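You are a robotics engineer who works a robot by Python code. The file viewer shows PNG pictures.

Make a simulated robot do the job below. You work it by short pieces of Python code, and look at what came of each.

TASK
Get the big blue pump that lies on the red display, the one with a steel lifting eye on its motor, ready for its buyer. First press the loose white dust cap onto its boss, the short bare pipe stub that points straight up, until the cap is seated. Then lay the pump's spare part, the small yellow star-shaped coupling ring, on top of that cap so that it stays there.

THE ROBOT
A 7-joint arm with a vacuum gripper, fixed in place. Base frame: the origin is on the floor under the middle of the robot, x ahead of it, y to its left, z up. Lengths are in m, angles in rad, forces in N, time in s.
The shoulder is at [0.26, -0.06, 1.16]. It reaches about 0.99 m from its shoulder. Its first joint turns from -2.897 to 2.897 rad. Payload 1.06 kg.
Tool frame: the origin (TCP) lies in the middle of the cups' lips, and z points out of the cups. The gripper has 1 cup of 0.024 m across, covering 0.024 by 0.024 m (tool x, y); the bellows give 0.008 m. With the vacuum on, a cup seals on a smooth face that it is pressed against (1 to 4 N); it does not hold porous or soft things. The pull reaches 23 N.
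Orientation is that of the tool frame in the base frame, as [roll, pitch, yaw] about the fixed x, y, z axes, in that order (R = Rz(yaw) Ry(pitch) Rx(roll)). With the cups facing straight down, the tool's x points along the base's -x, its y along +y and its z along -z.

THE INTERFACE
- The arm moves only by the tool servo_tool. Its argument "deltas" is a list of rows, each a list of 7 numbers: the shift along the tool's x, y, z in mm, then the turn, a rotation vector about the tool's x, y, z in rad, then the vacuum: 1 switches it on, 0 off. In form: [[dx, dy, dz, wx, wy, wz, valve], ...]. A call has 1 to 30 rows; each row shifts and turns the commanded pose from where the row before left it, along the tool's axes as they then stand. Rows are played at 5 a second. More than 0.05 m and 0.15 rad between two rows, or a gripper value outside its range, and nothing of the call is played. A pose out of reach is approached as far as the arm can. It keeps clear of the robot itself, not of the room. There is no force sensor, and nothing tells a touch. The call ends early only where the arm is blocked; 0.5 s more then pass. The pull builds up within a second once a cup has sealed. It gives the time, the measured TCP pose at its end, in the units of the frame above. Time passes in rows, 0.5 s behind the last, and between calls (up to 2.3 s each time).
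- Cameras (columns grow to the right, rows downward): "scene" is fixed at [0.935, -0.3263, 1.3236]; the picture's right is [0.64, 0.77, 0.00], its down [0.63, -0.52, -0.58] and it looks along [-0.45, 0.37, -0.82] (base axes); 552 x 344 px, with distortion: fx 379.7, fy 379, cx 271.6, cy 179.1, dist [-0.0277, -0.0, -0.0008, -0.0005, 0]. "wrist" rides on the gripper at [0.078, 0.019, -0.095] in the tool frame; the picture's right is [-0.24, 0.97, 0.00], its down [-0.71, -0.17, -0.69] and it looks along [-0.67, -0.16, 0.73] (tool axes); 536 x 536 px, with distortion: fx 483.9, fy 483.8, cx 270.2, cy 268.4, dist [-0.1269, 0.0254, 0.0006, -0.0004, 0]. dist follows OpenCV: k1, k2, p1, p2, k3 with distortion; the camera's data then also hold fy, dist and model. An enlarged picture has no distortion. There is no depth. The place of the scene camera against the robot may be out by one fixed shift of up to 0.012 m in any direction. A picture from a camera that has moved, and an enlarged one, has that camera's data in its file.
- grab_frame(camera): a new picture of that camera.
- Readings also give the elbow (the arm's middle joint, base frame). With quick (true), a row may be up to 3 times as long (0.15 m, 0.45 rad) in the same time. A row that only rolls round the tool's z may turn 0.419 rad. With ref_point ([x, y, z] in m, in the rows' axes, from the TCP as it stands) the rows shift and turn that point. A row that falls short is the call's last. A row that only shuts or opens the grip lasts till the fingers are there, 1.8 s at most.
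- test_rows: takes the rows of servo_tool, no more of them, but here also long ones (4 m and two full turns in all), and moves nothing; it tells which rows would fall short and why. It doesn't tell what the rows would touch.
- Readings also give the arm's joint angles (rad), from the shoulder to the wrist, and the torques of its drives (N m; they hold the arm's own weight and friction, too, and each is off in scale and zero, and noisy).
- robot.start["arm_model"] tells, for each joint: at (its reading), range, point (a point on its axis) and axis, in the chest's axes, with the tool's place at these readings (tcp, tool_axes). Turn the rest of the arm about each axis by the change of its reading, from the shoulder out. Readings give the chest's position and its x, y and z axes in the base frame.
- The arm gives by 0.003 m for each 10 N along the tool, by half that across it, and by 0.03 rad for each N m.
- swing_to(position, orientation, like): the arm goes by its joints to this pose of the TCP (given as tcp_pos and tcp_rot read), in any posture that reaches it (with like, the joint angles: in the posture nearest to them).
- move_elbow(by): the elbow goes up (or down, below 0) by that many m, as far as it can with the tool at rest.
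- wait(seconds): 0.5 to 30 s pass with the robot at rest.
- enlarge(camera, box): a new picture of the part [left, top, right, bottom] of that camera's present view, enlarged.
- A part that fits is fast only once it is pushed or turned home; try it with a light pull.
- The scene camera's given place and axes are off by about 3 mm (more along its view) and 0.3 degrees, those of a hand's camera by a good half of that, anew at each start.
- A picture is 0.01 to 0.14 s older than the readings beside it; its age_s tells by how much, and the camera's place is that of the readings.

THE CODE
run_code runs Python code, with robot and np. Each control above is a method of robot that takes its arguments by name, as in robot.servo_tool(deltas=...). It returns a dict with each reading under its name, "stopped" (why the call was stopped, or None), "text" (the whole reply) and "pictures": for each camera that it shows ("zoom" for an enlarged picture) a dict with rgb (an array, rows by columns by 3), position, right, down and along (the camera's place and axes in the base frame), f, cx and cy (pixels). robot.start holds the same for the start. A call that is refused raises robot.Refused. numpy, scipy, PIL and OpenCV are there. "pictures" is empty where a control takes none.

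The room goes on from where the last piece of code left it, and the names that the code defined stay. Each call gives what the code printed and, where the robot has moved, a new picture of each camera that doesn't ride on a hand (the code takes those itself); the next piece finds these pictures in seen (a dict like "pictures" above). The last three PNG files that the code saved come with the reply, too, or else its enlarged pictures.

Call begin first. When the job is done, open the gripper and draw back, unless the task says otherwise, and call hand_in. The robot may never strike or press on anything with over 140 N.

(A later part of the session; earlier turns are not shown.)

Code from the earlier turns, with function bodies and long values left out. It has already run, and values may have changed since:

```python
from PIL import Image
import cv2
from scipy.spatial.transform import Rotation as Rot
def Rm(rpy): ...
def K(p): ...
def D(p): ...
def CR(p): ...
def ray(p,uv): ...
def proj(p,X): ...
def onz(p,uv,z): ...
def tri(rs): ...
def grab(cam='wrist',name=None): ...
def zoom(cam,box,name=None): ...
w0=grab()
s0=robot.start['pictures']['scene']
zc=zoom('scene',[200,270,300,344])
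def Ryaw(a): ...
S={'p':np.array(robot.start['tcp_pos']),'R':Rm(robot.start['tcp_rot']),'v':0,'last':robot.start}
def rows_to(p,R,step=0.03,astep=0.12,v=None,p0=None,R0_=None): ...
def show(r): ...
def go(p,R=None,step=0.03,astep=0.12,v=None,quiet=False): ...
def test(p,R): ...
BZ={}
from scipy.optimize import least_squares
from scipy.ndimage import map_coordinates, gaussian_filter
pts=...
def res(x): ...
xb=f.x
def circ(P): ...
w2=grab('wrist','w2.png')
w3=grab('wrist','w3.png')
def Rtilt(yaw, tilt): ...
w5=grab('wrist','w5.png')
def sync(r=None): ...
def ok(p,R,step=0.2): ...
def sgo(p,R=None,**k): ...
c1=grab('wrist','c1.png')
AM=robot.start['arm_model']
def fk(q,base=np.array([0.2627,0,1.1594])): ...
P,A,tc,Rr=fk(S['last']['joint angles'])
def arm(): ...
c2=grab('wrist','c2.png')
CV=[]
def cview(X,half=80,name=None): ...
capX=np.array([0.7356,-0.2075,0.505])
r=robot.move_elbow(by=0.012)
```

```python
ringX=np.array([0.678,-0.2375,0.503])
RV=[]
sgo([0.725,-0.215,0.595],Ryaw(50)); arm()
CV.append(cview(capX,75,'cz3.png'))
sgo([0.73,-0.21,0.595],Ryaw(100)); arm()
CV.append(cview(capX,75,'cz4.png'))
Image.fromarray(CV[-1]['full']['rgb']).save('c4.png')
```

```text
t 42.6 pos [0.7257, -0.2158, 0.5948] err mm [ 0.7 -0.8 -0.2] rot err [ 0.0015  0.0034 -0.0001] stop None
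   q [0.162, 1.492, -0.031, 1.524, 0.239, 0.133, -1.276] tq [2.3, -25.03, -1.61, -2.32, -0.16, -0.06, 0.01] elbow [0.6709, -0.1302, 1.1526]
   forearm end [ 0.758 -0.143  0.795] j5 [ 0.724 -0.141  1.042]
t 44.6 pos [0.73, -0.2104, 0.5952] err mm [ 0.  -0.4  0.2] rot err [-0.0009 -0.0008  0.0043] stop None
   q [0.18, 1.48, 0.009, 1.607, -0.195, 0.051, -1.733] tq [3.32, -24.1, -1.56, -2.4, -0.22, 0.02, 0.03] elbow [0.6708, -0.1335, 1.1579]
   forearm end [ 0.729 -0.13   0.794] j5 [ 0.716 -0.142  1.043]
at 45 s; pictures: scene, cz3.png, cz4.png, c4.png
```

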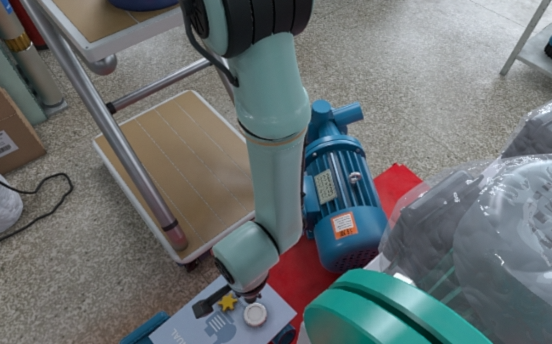

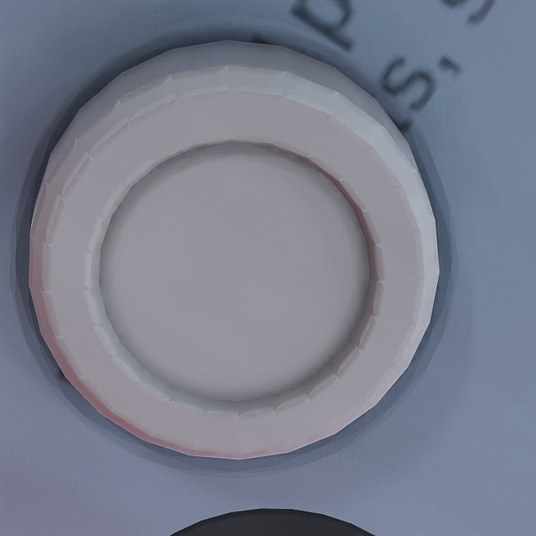

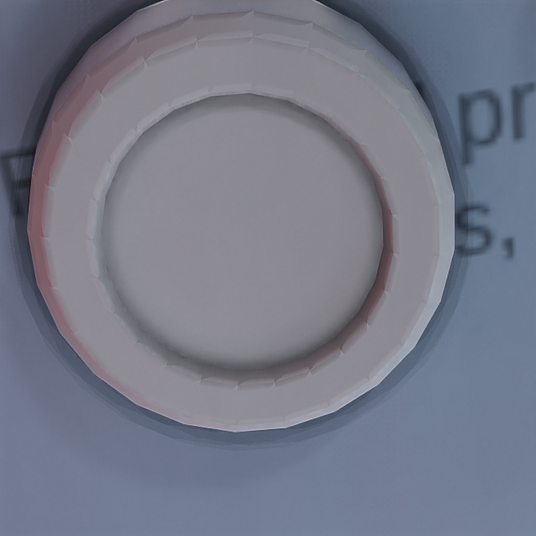

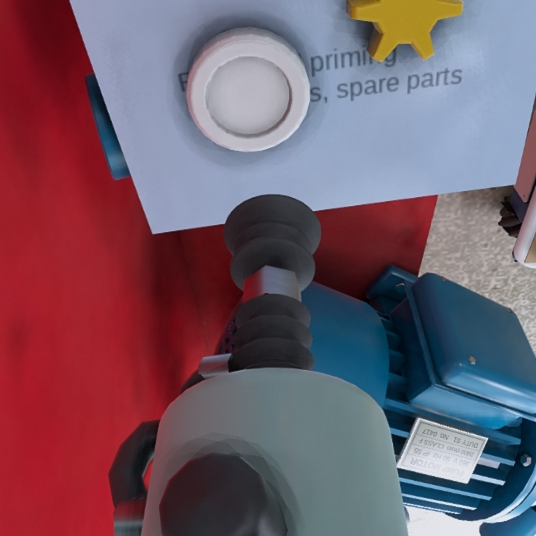

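```python
cp=[[(238,160),(280,161),(321,172),(357,194),(383,224),(399,260),(404,297),(400,334),(298,429),(262,438),(224,437),(130,384),(103,287),(133,214),(193,171)],
[(230,140),(270,141),(308,153),(341,177),(367,208),(382,244),(384,280),(378,317),(361,349),(338,376),(310,396),(275,409),(240,414),(204,412),(169,403),(137,383),(109,357),(92,323),(84,287),(85,249),(97,213),(122,182),(153,159),(191,144)],
[(249,87),(290,94),(329,109),(360,139),(385,171),(398,208),(401,249),(367,323),(342,352),(311,370),(275,383),(239,386),(201,381),(165,365),(135,341),(109,312),(94,277),(87,237),(90,199),(106,162),(134,130),(168,106),(208,91)]]
def onpl(p,uv,c,n):
    o,d=ray(p,uv); return o+d*((c-o)@n)/(d@n)
def fitc(views,x0,fixn=None):
    def rs(x):
        n=np.array([x[4],x[5],1.]) if fixn is None else np.array(fixn,float)
        return np.array([np.linalg.norm(onpl(p,uv,x[:3],n)-x[:3])-x[3] for p,P in views for uv in P])*1000
    f=least_squares(rs,x0 if fixn is None else x0[:4],x_scale=1e-3); return f.x,np.std(f.fun)
xc,sd=fitc([(CV[i]['z'],cp[i]) for i in range(3)],[*capX,0.017,0,0]); print(xc,sd)
A1=tri([ray(c1,(441,246)),ray(c2,(456,218)),ray(CV[2]['full'],(152,234)),ray(w2,(425,222)),ray(zc,(494,203))]);print(A1)
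A2=tri([ray(w3,(207,43)),ray(w2,(299,101)),ray(s0,(241,258))]);print(A2)
A3=tri([ray(w2,(141,264)),ray(s0,(149,337))]);print(A3)
n=np.cross(A1[0]-A2[0],A3[0]-A2[0]); n=n/n[2]; print(n)
# the comma after 's'
print(tri([ray(CV[1]['z'],(447,66)),ray(CV[2]['z'],(510,246))]))
```

```text
[ 0.73870639 -0.21062046  0.50543476  0.01797351 -0.03066353  0.0229552 ] 0.6562326048324382
(array([ 0.79289455, -0.13856446,  0.49909182]), [np.float64(0.00036194641845022454), np.float64(0.001462123127417698), np.float64(0.0020061151781355408), np.float64(0.0011414069081168092), np.float64(0.0021068832752237266)])
(array([ 0.6077867 , -0.1503937 ,  0.48506904]), [np.float64(0.0005074573597295387), np.float64(0.0006547476045371401), np.float64(0.00020508362214005752)])
(array([ 0.62798054, -0.40813348,  0.48854147]), [np.float64(0.001603018425459833), np.float64(0.001603018425459993)])
[-0.07623389  0.0074997   1.        ]
(array([ 0.70648556, -0.20321897,  0.49267343]), [np.float64(0.0008203587297433659), np.float64(0.0008203587297434566)])
at 45 s; pictures: none, as the robot has not moved
```

```python
cupz=zoom('wrist',[212,175,332,295],'cup.png'); cupr=S['last']
sgo([0.678,-0.235,0.585],Ryaw(100)); arm()
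RV.append(cview(ringX,75,'rz0.png'))
sgo([0.672,-0.2375,0.585],Ryaw(10)); arm()
RV.append(cview(ringX,75,'rz1.png'))
```

```text
t 45.4 pos [0.6777, -0.2349, 0.5855] err mm [-0.3  0.1  0.5] rot err [-0.0002 -0.0047  0.0023] stop None
   q [0.237, 1.492, -0.016, 1.712, -0.213, -0.07, -1.772] tq [3.1, -23.66, -1.06, -1.4, -0.16, 0.17, -0.01] elbow [0.6641, -0.1589, 1.1543]
   forearm end [ 0.68  -0.156  0.785] j5 [ 0.696 -0.168  1.034]
t 48.6 pos [0.6725, -0.2386, 0.5855] err mm [ 0.5 -1.1  0.5] rot err [ 0.0001  0.0031 -0.0009] stop None
   q [0.246, 1.504, -0.031, 1.581, 0.492, 0.065, -0.911] tq [3.41, -24.53, -1.79, -1.73, -0.32, 0.11, -0.06] elbow [0.6617, -0.1647, 1.1494]
   forearm end [ 0.728 -0.18   0.785] j5 [ 0.708 -0.178  1.034]
at 49 s; pictures: scene, cup.png, rz0.png, rz1.png
```

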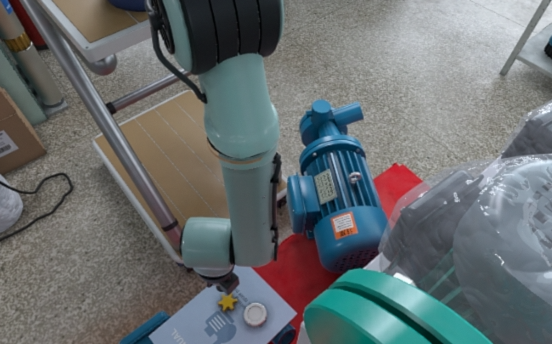

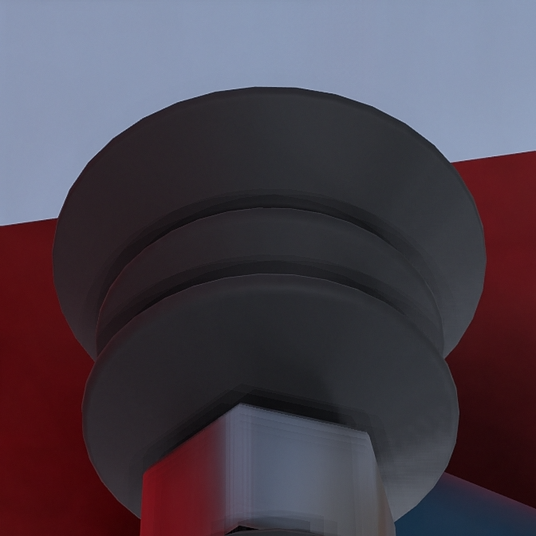

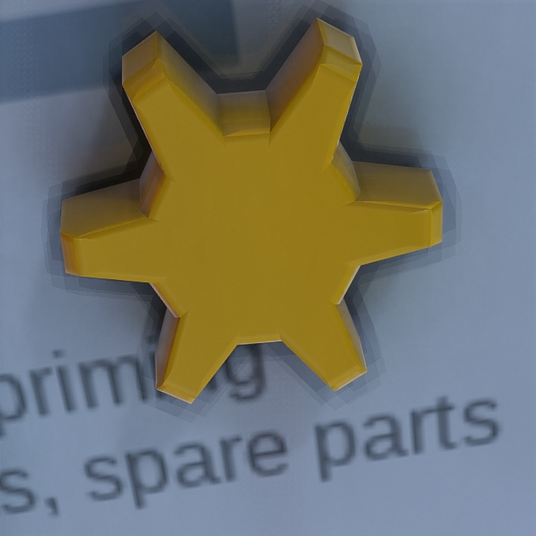

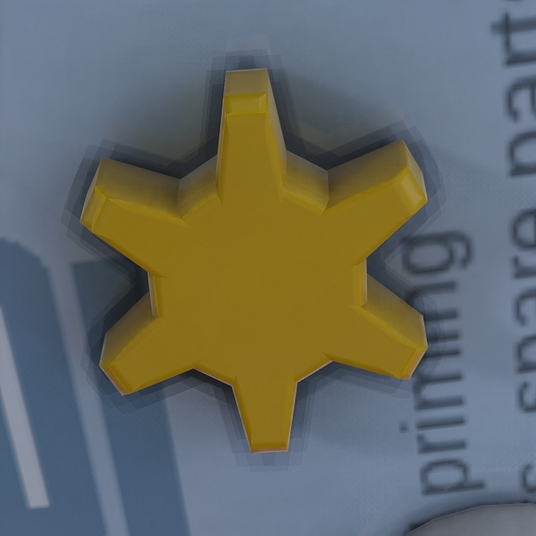

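```python
cup_pts=[(52,260),(57,218),(69,190),(93,158),(128,128),(170,105),(215,92),(262,87),(310,91),(356,102),(400,122),(436,148),(462,177),(480,215),(486,256),(482,292),(470,325),(57,296),(72,330)]
def intool(p,r):
    R=Rm(r['tcp_rot']);t=np.array(r['tcp_pos']); q=dict(p)
    q['position']=R.T@(np.array(p['position'])-t)
    for k in('right','down','along'): q[k]=R.T@np.array(p[k])
    return q
ct=intool(cupz,cupr); print(ct['position'],ct['right'],ct['down'],ct['along'])
print('cup in tool frame',circ([onz(ct,uv,0) for uv in cup_pts]))
def adj(p,m,e=np.zeros(6)):
    C=CR(p); q=dict(p); C2=Rot.from_rotvec(e[3:]).as_matrix()@C@Rot.from_rotvec(m[3:]).as_matrix()
    q['position']=np.array(p['position'])+C@m[:3]+e[:3]; q['right'],q['down'],q['along']=C2.T; return q
star0=[(63,254),(175,397),(351,381),(441,221),(343,58),(141,70)]
star1=[(269,451),(417,362),(418,183),(245,94),(88,205),(111,379)]
views=[BZ[a][0] for a in (0,90,180,-90)]+[c['z'] for c in CV]+[c['z'] for c in RV]
def unpack(x): return x[:6],x[6:10],x[10:16],x[16:23],x[23:].reshape(-1,6)
def starpts(s):
    n=np.array([s[5],s[6],1.]);n/=np.linalg.norm(n);a=np.cross([0,1,0],n);a/=np.linalg.norm(a);b=np.cross(n,a)
    return np.array([s[:3]+s[3]*(np.cos(s[4]+k*np.pi/3)*a+np.sin(s[4]+k*np.pi/3)*b) for k in range(6)])
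def bres(x):
    m,b,c,s,E=unpack(x); o=[]
    for i,a in enumerate((0,90,180,-90)):
        p=adj(views[i],m,E[i]); o+=[(np.hypot(*(onz(p,uv,b[2])[:2]-b[:2]))-b[3])/2e-4 for uv in pts[a]]
    for i in range(3):
        p=adj(views[4+i],m,E[4+i]); n=np.array([c[4],c[5],1]); o+=[(np.linalg.norm(onpl(p,uv,c[:3],n)-c[:3])-c[3])/2e-4 for uv in cp[i]]
    for i,P in enumerate((star0,star1)):
        p=adj(views[7+i],m,E[7+i]); o+=list(((proj(p,starpts(s))-np.array(P))/2).ravel())
    p=adj(ct,m); o+=[(np.hypot(*onz(p,uv,0)[:2])-0.012)/3e-4 for uv in cup_pts]
    o+=list(m[:3]/0.002)+list(m[3:]/0.003)+list((E[:,:3]/0.0004).ravel())+list((E[:,3:]/0.002).ravel())
    return np.array(o)
x0=np.r_[np.zeros(6),xb,xc,ringX,0.022,0.0,-0.07,0,np.zeros(54)]
f=least_squares(bres,x0,x_scale=1e-3); m,bF,cF,sF,E=unpack(f.x)
sd=np.sqrt(np.diag(np.linalg.inv(f.jac.T@f.jac)))
np.set_printoptions(precision=4,suppress=True,linewidth=150)
print('cost',f.cost,len(f.fun));print('mount',m,sd[:6]);print('boss',bF,sd[6:10]);print('cap',cF,sd[10:16]);print('star',sF,sd[16:23]);print(E)
print('cup',circ([onz(adj(ct,m),uv,0) for uv in cup_pts]))
```

```text
[ 0.07843143  0.01969068 -0.0944333 ] [-0.23560411  0.97189352  0.0010884 ] [-0.70886702 -0.17111726 -0.68430792] [-0.66483472 -0.16196472  0.72913165]
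cup in tool frame (array([0.00343227, 0.00194051]), np.float64(0.012321679634674773), np.float64(3.663108689956702e-05))
cost 50.17513702602655 215
mount [-0.0012  0.0024  0.005  -0.0022  0.0012  0.0015] [0.0003 0.0003 0.0008 0.0026 0.0025 0.0026]
boss [0.3864 0.3196 0.5325 0.0281] [0.0003 0.0003 0.001  0.0002]
cap [ 0.7383 -0.2112  0.516   0.0168 -0.0275  0.0318] [0.0005 0.0004 0.0012 0.0002 0.0083 0.0084]
star [ 0.6804 -0.2397  0.5098  0.0201 -0.0015 -0.0643 -0.0013] [0.0005 0.0005 0.0014 0.0002 0.0048 0.0127 0.0127]
[[-0.0002  0.0007  0.0002  0.0025  0.0004  0.0011]
 [ 0.0003 -0.0001 -0.0006 -0.0018 -0.001  -0.0006]
 [-0.     -0.0001  0.0004 -0.0004  0.0008  0.0002]
 [-0.0001 -0.0004  0.0001 -0.0017  0.0004  0.    ]
 [-0.0001 -0.0001  0.0006 -0.0008 -0.0016 -0.0002]
 [ 0.0001  0.0001 -0.0007 -0.0007  0.0008  0.    ]
 [ 0.     -0.      0.      0.0004  0.0006 -0.0001]
 [ 0.      0.      0.      0.0002 -0.0001 -0.    ]
 [-0.     -0.     -0.     -0.0001  0.0002 -0.0001]]
cup (array([-0.0001, -0.    ]), np.float64(0.012081020796149864), np.float64(4.001070065072227e-05))
at 49 s; pictures: none, as the robot has not moved
```

```python
T=np.array([0.675,-0.25,0.498])
MV=[]
def look(yaw,tilt,dist,up=18):
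    R=Rtilt(yaw,tilt)
    camp=np.array([0.078,0.019,-0.095]); al=np.array([-0.665,-0.162,0.729]); dn=np.array([-0.709,-0.171,-0.684])
    d=np.cos(np.radians(up))*al-np.sin(np.radians(up))*dn
    return T-R@(camp+d*dist),R
plan=[(10,0,0.34),(10,0,0.19),(10,-20,0.22),(10,15,0.30),(60,0,0.22),(110,0,0.19),(110,0,0.34),(110,-20,0.24),(110,18,0.24),(150,0,0.20),(60,0,0.30)]
for pl in plan:
    p,R=look(*pl); print(pl,p)
for pl in plan[:5]:
    p,R=look(*pl)
    sgo(p,R,astep=0.1); arm()
    half=min(130,0.06/pl[2]*484)
    MV.append(cview(T,half,'mv%d.png'%len(MV)))
```

```text
(10, 0, 0.34) [ 0.6107 -0.2457  0.7106]
(10, 0, 0.19) [ 0.6744 -0.2499  0.5749]
(10, -20, 0.22) [ 0.698  -0.2515  0.6003]
(10, 15, 0.3) [ 0.5838 -0.2438  0.6561]
(60, 0, 0.22) [ 0.6657 -0.2596  0.602 ]
(110, 0, 0.19) [ 0.675  -0.2506  0.5749]
(110, 0, 0.34) [ 0.6819 -0.314   0.7106]
(110, -20, 0.24) [ 0.6727 -0.2289  0.6202]
(110, 18, 0.24) [ 0.6812 -0.3082  0.6074]
(150, 0, 0.2) [ 0.6784 -0.2534  0.5839]
(60, 0, 0.3) [ 0.6422 -0.2842  0.6744]
t 50.0 pos [0.6098, -0.2456, 0.7106] err mm [-0.9  0.1  0. ] rot err [-0.0003  0.004   0.0001] stop None
   q [0.353, 1.187, 0.021, 1.995, 0.471, -0.045, -0.991] tq [3.11, -22.02, -1.48, -0.67, -0.11, 0.02, 0.13] elbow [0.6326, -0.1956, 1.2779]
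   forearm end [ 0.67  -0.191  0.91 ] j5 [ 0.669 -0.207  1.16 ]
t 51.5 pos [0.6748, -0.2504, 0.5754] err mm [ 0.4 -0.5  0.5] rot err [ 0.0005  0.0062 -0.0019] stop None
   q [0.265, 1.531, -0.031, 1.548, 0.428, 0.073, -0.869] tq [3.35, -24.63, -1.37, -1.62, -0.21, -0.03, -0.01] elbow [0.6603, -0.1701, 1.1411]
   forearm end [ 0.727 -0.188  0.774] j5 [ 0.706 -0.186  1.023]
t 52.7 pos [0.6978, -0.2526, 0.6019] err mm [-0.2 -1.1  1.6] rot err [-0.0042  0.0039 -0.0016] stop None
   q [0.08, 1.588, -0.241, 1.3, 0.37, 0.646, -0.634] tq [2.59, -25.69, -3.1, -3.47, -0.68, 0.32, 0.1] elbow [0.6696, -0.1032, 1.113]
   forearm end [ 0.801 -0.184  0.778] j5 [ 0.738 -0.133  1.014]
t 54.5 pos [0.584, -0.2436, 0.6577] err mm [0.2 0.2 1.6] rot err [-0.0033  0.0004  0.002 ] stop None
   q [0.71, 1.358, 0.286, 2.091, 0.264, -0.536, -1.101] tq [2.95, -21.96, 1.25, 0.37, -0.06, -0.03, -0.04] elbow [0.5767, -0.3191, 1.2113]
   forearm end [ 0.595 -0.192  0.865] j5 [ 0.605 -0.296  1.091]
t 56.9 pos [0.6658, -0.2599, 0.6034] err mm [ 0.1 -0.3  1.4] rot err [-0.003   0.0047  0.0024] stop None
   q [0.3, 1.454, -0.005, 1.712, -0.016, -0.023, -1.333] tq [2.11, -24.2, -2.45, -1.65, -0.21, 0.14, 0.02] elbow [0.6562, -0.1835, 1.1699]
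   forearm end [ 0.69  -0.183  0.802] j5 [ 0.693 -0.195  1.051]
at 57 s; pictures: scene, mv2.png, mv3.png, mv4.png
```

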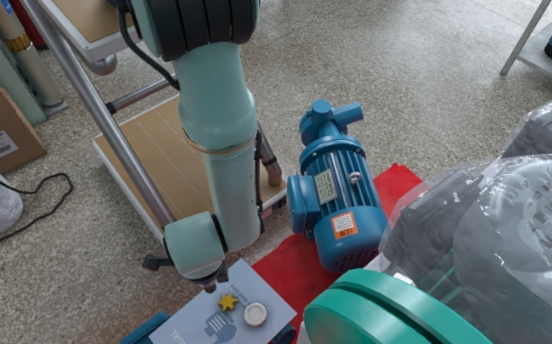

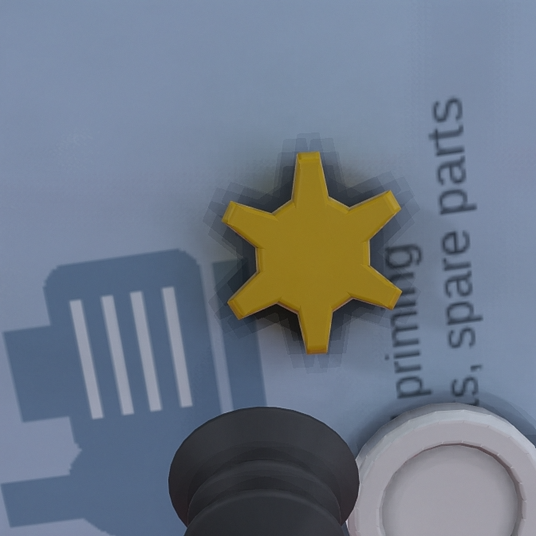

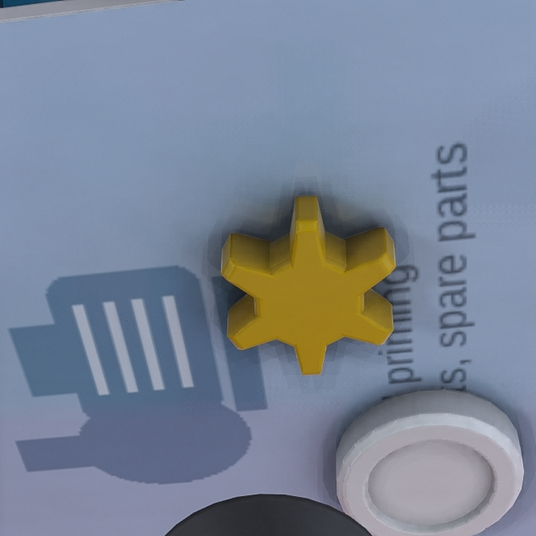

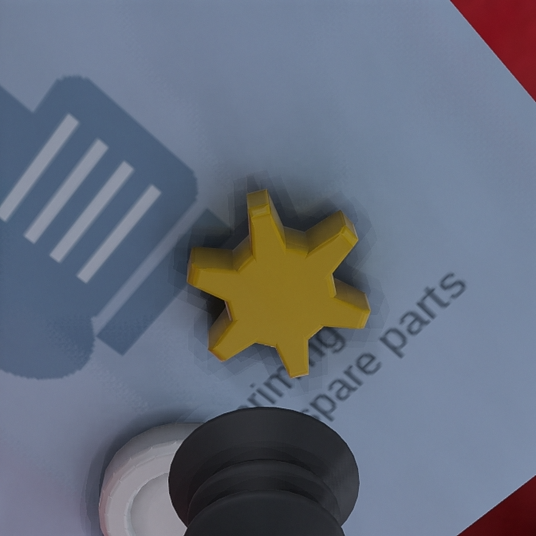

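```python
for pl in [plan[5],plan[9],plan[7],plan[8],plan[6],plan[10]]:
    p,R=look(*pl)
    sgo(p,R,astep=0.1); arm()
    half=min(140,0.06/pl[2]*484)
    MV.append(cview(T,half))
n0=np.array([-0.07,0.005,1.]); c0=np.array([0.7065,-0.2032,0.4975])
def rect(p,res=0.0002,c=c0,n=n0,ext=(0.61,0.77,-0.32,-0.16)):
    xs=np.arange(ext[0],ext[1],res);ys=np.arange(ext[2],ext[3],res)
    X,Y=np.meshgrid(xs,ys,indexing='ij');Z=c[2]-(n[0]*(X-c[0])+n[1]*(Y-c[1]))/n[2]
    W=np.stack([X,Y,Z],-1); Yc=(W-np.array(p['position']))@CR(p)
    u=(Yc[...,0]/Yc[...,2]*p['f']+p['cx']).astype(np.float32);v=(Yc[...,1]/Yc[...,2]*p['f']+p['cy']).astype(np.float32)
    return cv2.remap(p['rgb'],u,v,cv2.INTER_CUBIC),u,v
RE=[rect(v['z']) for v in MV]
im=np.zeros((3*400,4*400,3),np.uint8)
for i,(a,_,_) in enumerate(RE): im[i//4*400:i//4*400+400,i%4*400:i%4*400+400]=cv2.resize(a,(400,400),interpolation=cv2.INTER_AREA)
Image.fromarray(im).save('mont.png')
```

```text
t 59.0 pos [0.676, -0.2517, 0.5759] err mm [ 1.  -1.1  1. ] rot err [-0.0038  0.0046  0.0047] stop None
   q [0.25, 1.518, -0.049, 1.717, -0.45, -0.101, -1.728] tq [2.63, -24.32, -1.83, -1.68, -0.07, -0.04, -0.03] elbow [0.6645, -0.1642, 1.1408]
   forearm end [ 0.662 -0.172  0.774] j5 [ 0.689 -0.178  1.022]
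t 60.9 pos [0.6785, -0.2542, 0.5833] err mm [ 0.1 -0.8 -0.6] rot err [-0.0035  0.0032 -0.0014] stop None
   q [0.211, 1.501, -0.122, 1.775, -0.73, -0.178, -2.117] tq [3.3, -23.79, -3.06, -1.92, 0.02, -0.08, 0.0] elbow [0.661, -0.1503, 1.1485]
   forearm end [ 0.642 -0.183  0.784] j5 [ 0.686 -0.172  1.029]
t 62.9 pos [0.672, -0.2294, 0.6208] err mm [-0.7 -0.5  0.6] rot err [-0.004   0.0059  0.0034] stop None
   q [-0.26, 1.559, -0.347, 1.822, 0.003, -0.185, -1.682] tq [2.55, -22.45, -6.44, -0.11, 0.05, 0.1, 0.01] elbow [0.6632, 0.0354, 1.128]
   forearm end [ 0.647 -0.089  0.78 ] j5 [ 0.686 -0.005  1.012]
t 64.9 pos [0.6804, -0.3097, 0.6071] err mm [-0.8 -1.5 -0.3] rot err [-0.0036  0.002  -0.0042] stop None
   q [0.834, 1.506, 0.408, 1.567, -0.579, 0.384, -2.101] tq [2.95, -25.57, 2.68, -2.68, -0.24, -0.05, -0.04] elbow [0.5503, -0.3563, 1.1488]
   forearm end [ 0.704 -0.295  0.821] j5 [ 0.618 -0.361  1.046]
t 66.2 pos [0.6821, -0.3156, 0.7128] err mm [ 0.2 -1.6  2.2] rot err [-0.0019  0.0053  0.0007] stop None
   q [0.44, 1.194, 0.026, 1.894, -0.482, 0.063, -1.869] tq [4.18, -23.58, -1.82, -2.4, -0.16, 0.07, -0.05] elbow [0.6211, -0.2315, 1.2742]
   forearm end [ 0.68  -0.235  0.912] j5 [ 0.666 -0.246  1.161]
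t 68.3 pos [0.6433, -0.2842, 0.6742] err mm [ 1.1 -0.  -0.2] rot err [-0.0003  0.0055 -0.0016] stop None
   q [0.37, 1.278, -0.003, 1.895, -0.037, -0.028, -1.381] tq [3.0, -23.77, -0.88, -1.8, -0.15, 0.07, -0.07] elbow [0.6397, -0.2102, 1.2433]
   forearm end [ 0.671 -0.208  0.874] j5 [ 0.675 -0.222  1.123]
at 68 s; pictures: scene, mont.png
```

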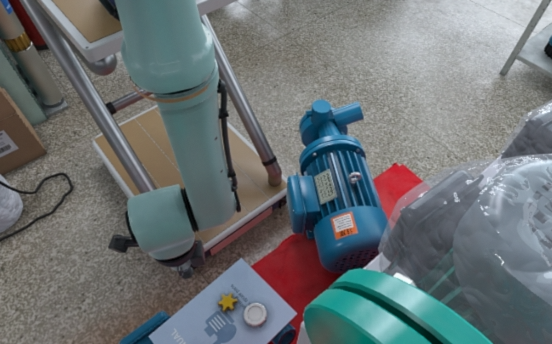

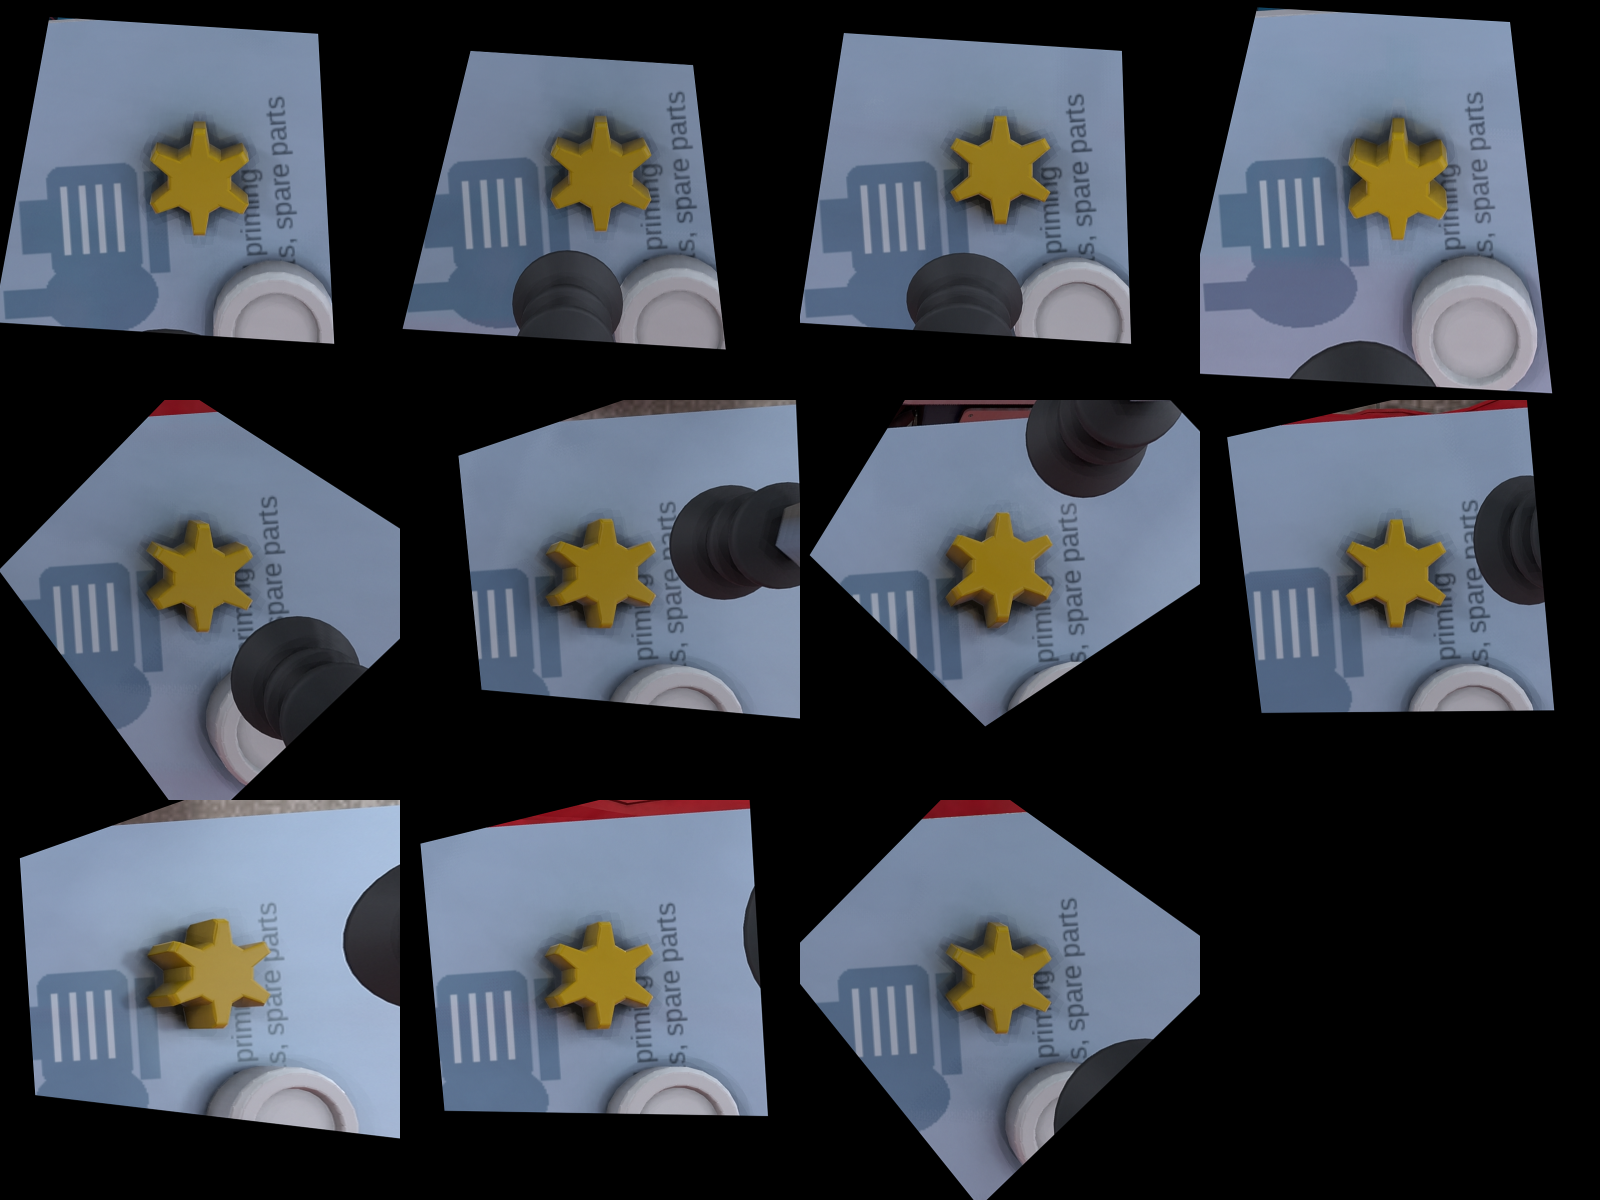

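```python
feat=[(275,108),(279,145),(281,180),(283,222),(103,190),(112,248),(160,266),(126,168),(254,246),(75,192),(78,250)]
G=[cv2.cvtColor(a,cv2.COLOR_RGB2GRAY).astype(np.float32) for a,_,_ in RE]
allz=[v['z'] for v in MV]+[c['z'] for c in RV]+[c['z'] for c in CV]
RE=[rect(p) for p in allz]
G=[gaussian_filter(a[...,2].astype(np.float32),1.2)-gaussian_filter(a[...,2].astype(np.float32),10) for a,_,_ in RE]
obs=[]
h=24;sr=45
for j,(fx,fy) in enumerate(feat):
    fx*=2;fy*=2; tp=G[0][fy-h:fy+h+1,fx-h:fx+h+1]
    for i in range(len(G)):
        sub=G[i][fy-h-sr:fy+h+sr+1,fx-h-sr:fx+h+sr+1]
        M=cv2.matchTemplate(sub,tp,cv2.TM_CCOEFF_NORMED); y,x=np.unravel_index(M.argmax(),M.shape)
        if M[y,x]<0.9 or min(x,y)<1 or max(x,y)>2*sr-1: continue
        dx=0.5*(M[y,x-1]-M[y,x+1])/(M[y,x-1]-2*M[y,x]+M[y,x+1]);dy=0.5*(M[y-1,x]-M[y+1,x])/(M[y-1,x]-2*M[y,x]+M[y+1,x])
        cc=[[fy+y+dy-sr],[fx+x+dx-sr]]
        obs.append((i,j,map_coordinates(RE[i][1],cc,order=1)[0],map_coordinates(RE[i][2],cc,order=1)[0]))
print(len(obs),np.bincount([o[0] for o in obs]),np.bincount([o[1] for o in obs]))
obs=np.array(obs)
NV=len(allz)
views=allz+[BZ[a][0] for a in (0,90,180,-90)]
def fproj(p,X):
    Y=(X-p['position'])@np.array([p['right'],p['down'],p['along']]).T
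    return Y[:,:2]/Y[:,2:]*p['f']+[p['cx'],p['cy']]
def fonpl(p,UV,c,n):
    UV=np.array(UV,float); d=np.c_[(UV-[p['cx'],p['cy']])/p['f'],np.ones(len(UV))]@np.array([p['right'],p['down'],p['along']])
    o=p['position']; return o+d*(((c-o)@n)/(d@n))[:,None]
nf=len(feat); ez=np.array([0,0,1.])
def unp(x): return x[:6],x[6:10],x[10:16],x[16:23],x[23:26],x[26:26+2*nf].reshape(-1,2),x[26+2*nf:].reshape(-1,6)
def bres2(x,usecup=True):
    m,b,c,s,pl,F,E=unp(x); o=[]
    F3=np.c_[F,pl[0]-pl[1]*(F[:,0]-0.68)-pl[2]*(F[:,1]+0.24)]
    V=[adj(views[i],m,E[i]) for i in range(len(views))]
    for i in range(NV):
        k=obs[:,0]==i
        if k.any(): o+=list(((fproj(V[i],F3[obs[k,1].astype(int)])-obs[k,2:])/0.6).ravel())
    for i,a in enumerate((0,90,180,-90)):
        o+=list((np.linalg.norm(fonpl(V[NV+i],pts[a],b[:3],ez)-b[:3],axis=1)-b[3])/2e-4)
    for i in range(3):
        o+=list((np.linalg.norm(fonpl(V[13+i],cp[i],c[:3],np.array([c[4],c[5],1]))-c[:3],axis=1)-c[3])/2e-4)
    for i,P in enumerate((star0,star1)): o+=list(((fproj(V[11+i],starpts(s))-np.array(P))/2).ravel())
    if usecup: o+=list((np.linalg.norm(fonpl(adj(ct,m),cup_pts,np.zeros(3),ez),axis=1)-0.012)/1e-3)
    o+=list(m[:3]/0.003)+list(m[3:]/0.003)+list((E[:,:3]/0.0004).ravel())+list((E[:,3:]/0.002).ravel())
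    return np.array(o)
F0=np.array([[0.61+fy*0.0004,-0.32+fx*0.0004] for fx,fy in feat])
x0=np.r_[np.zeros(6),xb,xc,sF,0.497,-0.07,0,F0.ravel(),np.zeros(6*len(views))]
sol={}
for uc in (False,True):
    f=least_squares(bres2,x0,x_scale=1e-3,args=(uc,),loss='soft_l1',f_scale=2,max_nfev=30); m,bF,cF,sF,pl,F,E=unp(f.x); sol[uc]=f.x; x0=f.x
    sd=np.sqrt(np.diag(np.linalg.inv(f.jac.T@f.jac)))
    print('cost',f.cost,len(f.fun));print('mount',m,sd[:6]);print('boss',bF,sd[6:10]);print('cap',cF,sd[10:16]);print('star',sF,sd[16:23]);print('plane',pl,sd[23:26]);print(E.std(0))
    print('cup',circ([onz(adj(ct,m),uv,0) for uv in cup_pts]))
```

```text
120 [11 10 10 11  9  6  9  8  9 11 11  8  3  1  2  1] [10  9 10 13 13 11 10 12 11 10 11]
cost 3133.663167322102 502
mount [-0.0043  0.0019  0.002   0.0009  0.0246 -0.015 ] [0.0006 0.0008 0.001  0.0017 0.0036 0.0042]
boss [0.3863 0.3197 0.5272 0.0292] [0.0003 0.0003 0.0013 0.0002]
cap [ 0.7465 -0.212   0.5035  0.0182 -0.0396  0.0382] [0.0005 0.0004 0.0011 0.0001 0.0097 0.0094]
star [ 0.6789 -0.2393  0.5037  0.0207  0.0284 -0.0336 -0.0246] [0.0003 0.0003 0.001  0.0001 0.0072 0.016  0.0152]
plane [ 0.4938 -0.0543 -0.0042] [0.0009 0.0029 0.0023]
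[0.0008 0.0009 0.0014 0.0025 0.0108 0.0035]
cup (array([ 0.0014, -0.0001]), np.float64(0.012299093221290813), np.float64(4.9984188486166136e-05))
cost 3130.8164063636505 521
mount [-0.0042  0.0033  0.001   0.0021  0.0245 -0.0156] [0.0005 0.0004 0.0008 0.0017 0.0035 0.0042]
boss [0.3863 0.3197 0.529  0.0291] [0.0003 0.0003 0.001  0.0002]
cap [ 0.7472 -0.2118  0.5037  0.0183 -0.0449  0.0362] [0.0005 0.0004 0.0008 0.0001 0.0102 0.0098]
star [ 0.679  -0.2392  0.5051  0.0207  0.031  -0.0249 -0.0295] [0.0003 0.0003 0.0007 0.0001 0.0073 0.0163 0.0153]
plane [ 0.4951 -0.0543 -0.0036] [0.0006 0.0029 0.0023]
[0.0009 0.001  0.0014 0.0028 0.0132 0.0121]
cup (array([-0.0001, -0.0002]), np.float64(0.012492903812604988), np.float64(4.9163048773705123e-05))
at 68 s; pictures: none, as the robot has not moved
```

```python
obs_all=obs.copy()
P0=np.array([onpl(allz[int(o[0])],o[2:],c0,n0)[:2] for o in obs_all])-F0[obs_all[:,1].astype(int)]
keep=np.ones(len(obs_all),bool)
for i in range(NV):
    k=np.where(obs_all[:,0]==i)[0]
    print(i,[(int(obs_all[a,1]),*np.round(P0[a]*1000,1).tolist()) for a in k])
    if len(k)<4: keep[k]=False; continue
    keep[k]=np.linalg.norm(P0[k]-np.median(P0[k],0),axis=1)<0.002
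obs=obs_all[keep]; print(len(obs))
x0=np.r_[np.zeros(6),xb,xc,ringX,0.02,0,-0.07,0,0.497,-0.07,0,F0.ravel(),np.zeros(6*len(views))]
for uc in (False,True):
    f=least_squares(bres2,x0,x_scale=1e-3,args=(uc,),loss='cauchy',f_scale=3,max_nfev=30); m,bF,cF,sF,pl,F,E=unp(f.x); sol[uc]=f.x; x0=f.x
    sd=np.sqrt(np.diag(np.linalg.inv(f.jac.T@f.jac)))
    print('cost',f.cost,len(f.fun));print('mount',m,sd[:6]);print('boss',bF,sd[6:10]);print('cap',cF,sd[10:16]);print('star',sF,sd[16:23]);print('plane',pl,sd[23:26]);print(E.std(0))
    print('cup',circ([onz(adj(ct,m),uv,0) for uv in cup_pts]))
```

```text
0 [(0, -0.0, 0.0), (1, 0.0, 0.0), (2, -0.0, 0.0), (3, -0.0, 0.0), (4, 0.0, 0.0), (5, -0.0, -0.0), (6, -0.0, -0.0), (7, 0.0, 0.0), (8, -0.0, -0.0), (9, 0.0, -0.0), (10, -0.0, -0.0)]
1 [(0, -2.0, 0.1), (1, -2.1, 0.1), (2, -2.2, 0.0), (3, -2.3, 0.0), (4, -2.2, 0.5), (5, -2.5, 0.5), (7, -2.2, 0.4), (8, -2.4, 0.1), (9, -2.2, 0.6), (10, -2.5, 0.6)]
2 [(0, -1.0, -0.2), (1, -1.0, -0.2), (2, -1.0, -0.2), (3, -1.0, -0.2), (4, -0.7, 0.0), (5, -0.7, 0.1), (7, -0.7, -0.0), (8, -1.0, -0.2), (9, -0.6, 0.1), (10, -0.6, 0.1)]
3 [(0, -1.8, -0.6), (1, -1.9, -0.7), (2, -2.0, -0.7), (3, -2.1, -0.7), (4, -2.4, -0.3), (5, -2.6, -0.4), (6, -2.6, -0.5), (7, -2.3, -0.4), (8, -2.3, -0.7), (9, -2.5, -0.2), (10, -2.7, -0.3)]
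4 [(0, -0.2, -3.0), (1, -0.2, -3.0), (2, -0.3, -3.1), (4, -0.1, -2.8), (5, -0.3, -2.9), (6, -0.4, -3.0), (7, -0.2, -2.9), (9, -0.1, -2.8), (10, -0.8, 4.1)]
5 [(3, 1.8, -3.6), (4, 2.2, -3.3), (5, 2.0, -3.3), (6, 1.9, -3.4), (7, 2.2, -3.3), (8, 1.8, -3.6)]
6 [(0, 2.6, -3.2), (1, 2.6, -3.2), (2, 2.5, -3.3), (3, 2.5, -3.3), (4, 3.1, -3.0), (7, 3.0, -3.1), (8, 2.5, -3.3), (9, 2.6, 3.9), (10, 6.2, -6.7)]
7 [(3, 1.5, -2.6), (4, 1.8, -2.6), (5, 1.8, -2.6), (6, 1.7, -2.6), (7, 1.8, -2.6), (8, 1.6, -2.6), (9, 1.9, -2.6), (10, 1.9, -2.5)]
8 [(0, 2.4, -3.3), (3, 2.4, -3.5), (4, 2.7, -3.7), (5, 2.6, -3.8), (6, 2.6, -3.8), (7, 2.7, -3.7), (8, 2.4, -3.6), (9, 2.7, -3.7), (10, 2.7, -3.9)]
9 [(0, 2.6, -3.7), (1, 2.6, -3.7), (2, 2.6, -3.8), (3, 2.6, -3.8), (4, 3.1, -3.9), (5, 3.0, -3.9), (6, 3.0, -3.9), (7, 3.0, -3.8), (8, 2.7, -3.8), (9, 3.1, -3.9), (10, 3.1, -3.9)]
10 [(0, 0.6, -3.1), (1, 0.6, -3.1), (2, 0.7, -3.1), (3, 0.7, -3.2), (4, 0.8, -3.3), (5, 0.7, -3.3), (6, 0.8, -3.3), (7, 0.7, -3.2), (8, 0.7, -3.2), (9, 0.7, -3.3), (10, 0.3, 3.6)]
11 [(0, 1.4, -3.0), (1, 1.4, -3.1), (2, 1.4, -3.1), (3, 1.4, -3.1), (4, -6.8, 1.0), (5, 6.6, -2.8), (6, 4.8, 4.7), (7, -4.5, -7.6)]
12 [(4, 2.1, -6.6), (8, -0.4, 1.7), (10, -5.8, 0.6)]
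13 [(3, -6.2, 3.9)]
14 [(2, 1.4, -7.8), (6, -8.5, 7.4)]
15 [(3, -8.6, 8.7)]
105
cost 59.801662600564605 472
mount [-0.0011  0.0018 -0.     -0.0017  0.0029 -0.    ] [0.0004 0.0008 0.001  0.0017 0.0023 0.0024]
boss [0.3864 0.3197 0.5266 0.0296] [0.0003 0.0003 0.0013 0.0002]
cap [ 0.7387 -0.2111  0.5107  0.0176 -0.025   0.0329] [0.0005 0.0004 0.0016 0.0001 0.009  0.0087]
star [ 0.6799 -0.2401  0.5043  0.0211  0.0008 -0.0635 -0.0015] [0.0003 0.0005 0.0015 0.0002 0.0048 0.013  0.0132]
plane [ 0.4946 -0.0633 -0.0063] [0.0009 0.0027 0.0022]
[0.0004 0.0002 0.0003 0.0011 0.0014 0.0006]
cup (array([0.0011, 0.0006]), np.float64(0.012503942784331487), np.float64(4.137256406707573e-05))
cost 64.95908355278115 491
mount [-0.0013  0.0032 -0.0007 -0.0003  0.0036  0.0002] [0.0004 0.0004 0.0008 0.0016 0.0022 0.0024]
boss [0.3864 0.3197 0.5285 0.0295] [0.0003 0.0003 0.001  0.0002]
cap [ 0.7387 -0.2111  0.5126  0.0176 -0.024   0.0334] [0.0005 0.0004 0.0013 0.0001 0.009  0.0088]
star [ 0.6799 -0.2402  0.506   0.021   0.001  -0.063  -0.001 ] [0.0003 0.0005 0.0012 0.0002 0.0048 0.013  0.0132]
plane [ 0.4959 -0.0625 -0.006 ] [0.0006 0.0027 0.0022]
[0.0003 0.0002 0.0003 0.0011 0.0013 0.0006]
cup (array([-0.0003,  0.0001]), np.float64(0.012677022763669324), np.float64(4.200736703460864e-05))
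at 68 s; pictures: none, as the robot has not moved
```

```python
mF=(sol[True][:6]+sol[False][:6])/2
def Rn(yaw,n):
    n=np.array(n,float);n/=np.linalg.norm(n); ax=np.cross(ez,n)
    return Rot.from_rotvec(ax/np.linalg.norm(ax)*np.arccos(n[2])).as_matrix()@Ryaw(yaw)
ncap=np.array([-0.055,0.003,1.]);ncap/=np.linalg.norm(ncap)
capC=np.array([0.7387,-0.2111,0.5115])
Rc=Rn(75,ncap)
sgo(capC+ncap*0.06,Rc); arm()
sgo(capC+ncap*0.022,Rc,step=0.01); arm()
h1=cview(capC,110,'h1.png')
def draw(p,curves,name):
    a=p['rgb'].copy()
    for C,col in curves:
        U=proj(p,C)
        for u in U: cv2.circle(a,(int(round(u[0]*16)),int(round(u[1]*16))),16,col,-1,cv2.LINE_AA,4)
    Image.fromarray(a).save(name)
def ring(c,n,r,N=48):
    n=np.array(n,float)/np.linalg.norm(n);a=np.cross([0,1,0],n);a/=np.linalg.norm(a);b=np.cross(n,a);t=np.linspace(0,2*np.pi,N,endpoint=False)
    return np.array(c)+r*(np.outer(np.cos(t),a)+np.outer(np.sin(t),b))
draw(adj(h1['z'],mF),[(ring(capC,ncap,0.0176),(255,0,0)),(ring(h1['r']['tcp_pos'],ncap,0.0125),(0,255,0))],'h1.png')
```

```text
t 70.0 pos [0.7334, -0.2129, 0.571] err mm [-2.  -2.  -0.4] rot err [-0.0024  0.004  -0.0047] stop None
   q [0.18, 1.538, 0.003, 1.548, -0.126, 0.003, -1.36] tq [3.08, -25.36, -1.54, -2.02, -0.07, -0.01, -0.09] elbow [0.6684, -0.1363, 1.1332]
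   forearm end [ 0.729 -0.132  0.77 ] j5 [ 0.715 -0.143  1.019]
t 71.2 pos [0.7371, -0.2122, 0.5338] err mm [-0.4 -1.2  0.3] rot err [-0.0024  0.004  -0.0067] stop None
   q [0.18, 1.632, 0.007, 1.44, -0.147, 0.017, -1.339] tq [3.91, -24.36, -1.72, -2.87, -0.42, 0.01, -0.04] elbow [0.6653, -0.1335, 1.097]
   forearm end [ 0.73  -0.131  0.732] j5 [ 0.712 -0.142  0.981]
at 71 s; pictures: scene, h1.png
```

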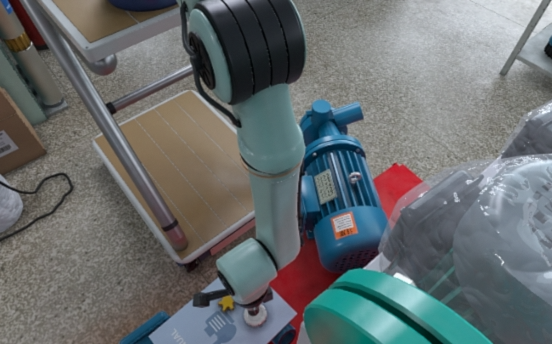

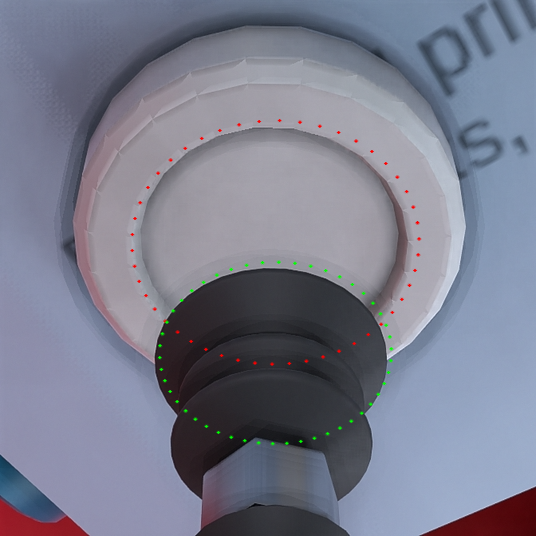

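```python
off=np.array([0.0002,0.0010,0])
sgo(capC+off+ncap*0.004,Rc,step=0.005)
h2=cview(capC,110); draw(adj(h2['z'],mF),[(ring(capC,ncap,0.0176),(255,0,0))],'h2.png')
sgo(capC+off+ncap*-0.002,Rc,step=0.002)
h3=cview(capC,110); draw(adj(h3['z'],mF),[(ring(capC,ncap,0.0176),(255,0,0))],'h3.png')
```

```text
t 72.5 pos [0.739, -0.2116, 0.5156] err mm [ 0.3 -1.5  0.1] rot err [-0.0029  0.0021 -0.0047] stop None
   q [0.18, 1.679, 0.009, 1.382, -0.157, 0.028, -1.328] tq [2.58, -24.91, -2.07, -3.24, -0.12, -0.11, -0.05] elbow [0.6613, -0.1343, 1.0764]
t 73.4 pos [0.7369, -0.2112, 0.5086] err mm [-2.1 -1.1 -0.9] rot err [-0.0014  0.0038 -0.0057] stop None
   q [0.182, 1.693, 0.009, 1.363, -0.161, 0.031, -1.326] tq [3.53, -24.49, -1.6, -1.89, -0.2, -0.21, -0.06] elbow [0.6577, -0.1331, 1.0706]
at 73 s; pictures: scene, h2.png, h3.png
```

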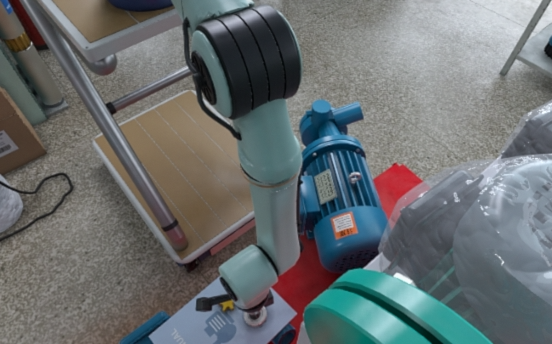

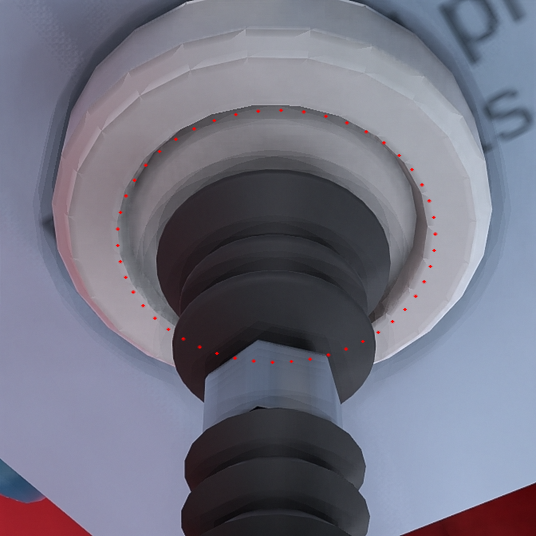

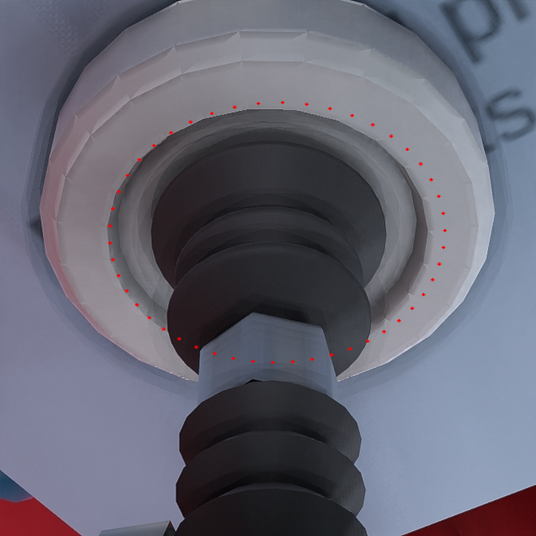

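```python
BOX=[162,105,382,325]
def wz(name=None): 
    return dict(z=zoom('wrist',BOX,name),r=S['last'])
a0=wz()
sgo(capC+off+ncap*-0.0045,Rc,step=0.001,v=1)
S['last']=robot.wait(seconds=1.0); show(S['last'])
a1=wz()
Image.fromarray(np.hstack([a0['z']['rgb'],a1['z']['rgb']])).save('a.png')
```

```text
t 74.5 pos [0.7371, -0.211, 0.5082] err mm [-2.  -0.9  1.2] rot err [-0.0007  0.0025  0.0033] stop None
   q [0.183, 1.696, 0.012, 1.36, -0.168, 0.035, -1.33] tq [1.82, -13.6, 1.08, -1.02, -0.28, 0.03, -0.04] elbow [0.6589, -0.1349, 1.0693]
t 75.5 pos [0.7402, -0.2108, 0.5088] err mm [ 1.1 -0.7  1.8] rot err [-0.0007  0.0025  0.0043] stop None
   q [0.183, 1.696, 0.012, 1.358, -0.169, 0.037, -1.33] tq [2.96, -13.53, 0.04, -2.82, -0.36, -0.24, -0.08] elbow [0.6581, -0.1329, 1.0676]
at 76 s; pictures: scene, a.png
```

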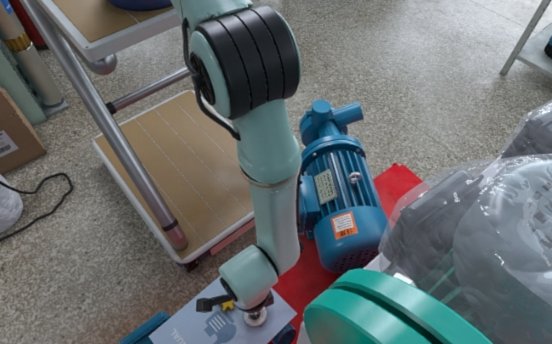

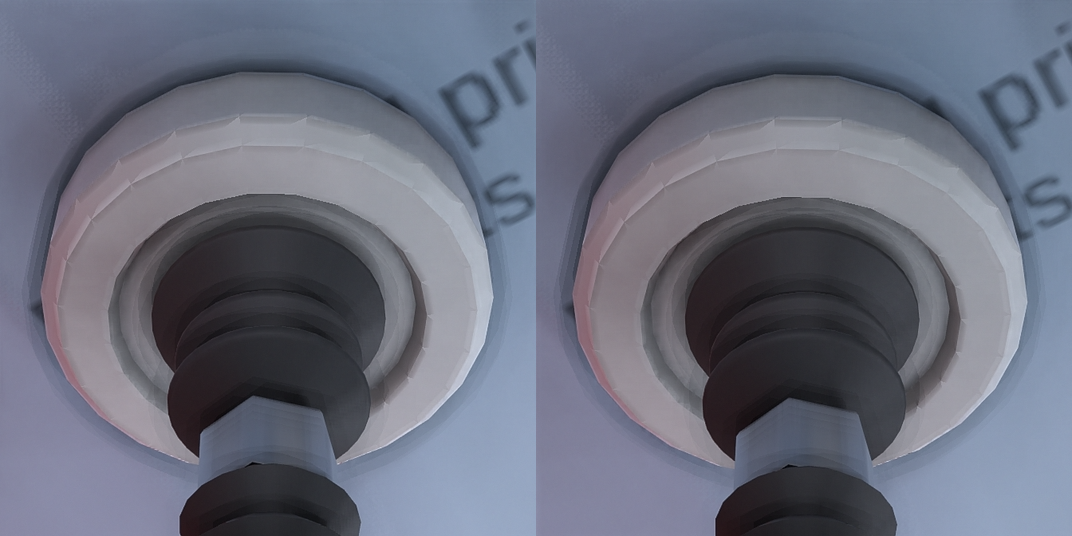

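```python
fa=grab('wrist')
sgo(capC+off+ncap*0.0,Rc,step=0.002)
sgo(capC+off+ncap*0.03,Rc,step=0.006)
a2=wz(); fb=grab('wrist','fb.png')
Image.fromarray(np.hstack([a1['z']['rgb'],a2['z']['rgb']])).save('a.png')
for im_ in (w0,h3['full'],fa,fb): print(im_['rgb'][190:202,272,0], im_['rgb'][261:272,268,2])
```

```text
t 76.4 pos [0.738, -0.2114, 0.5137] err mm [-0.9 -1.3  2.2] rot err [-0.0026  0.003   0.0033] stop None
   q [0.182, 1.686, 0.01, 1.374, -0.166, 0.03, -1.33] tq [2.76, -14.42, -0.09, -2.07, -0.22, -0.06, 0.02] elbow [0.6588, -0.1339, 1.0723]
t 77.9 pos [0.7383, -0.2121, 0.5412] err mm [ 1.  -2.1 -0.3] rot err [-0.0026  0.003   0.0033] stop None
   q [0.178, 1.613, 0.007, 1.463, -0.157, 0.014, -1.335] tq [2.34, -14.16, 0.75, -1.72, -0.29, -0.04, -0.01] elbow [0.6623, -0.1341, 1.1009]
[77 77 76 71 56 71 90 93 94 97 98 95] [78 76 73 71 66 61 73 75 74 76 77]
[83 77 73 70 69 52 34 60 66 67 67 67] [ 44  43  42  41  41  44  67  98 109 109 112]
[90 82 77 70 65 64 43 31 59 62 63 64] [ 42  40  39  39  37  37  42  67  95 103 103]
[89 81 76 65 62 58 33 39 62 60 62 62] [ 43  40  39  37  36  36  51  89 108 114 114]
at 78 s; pictures: scene, fb.png, a.png
```

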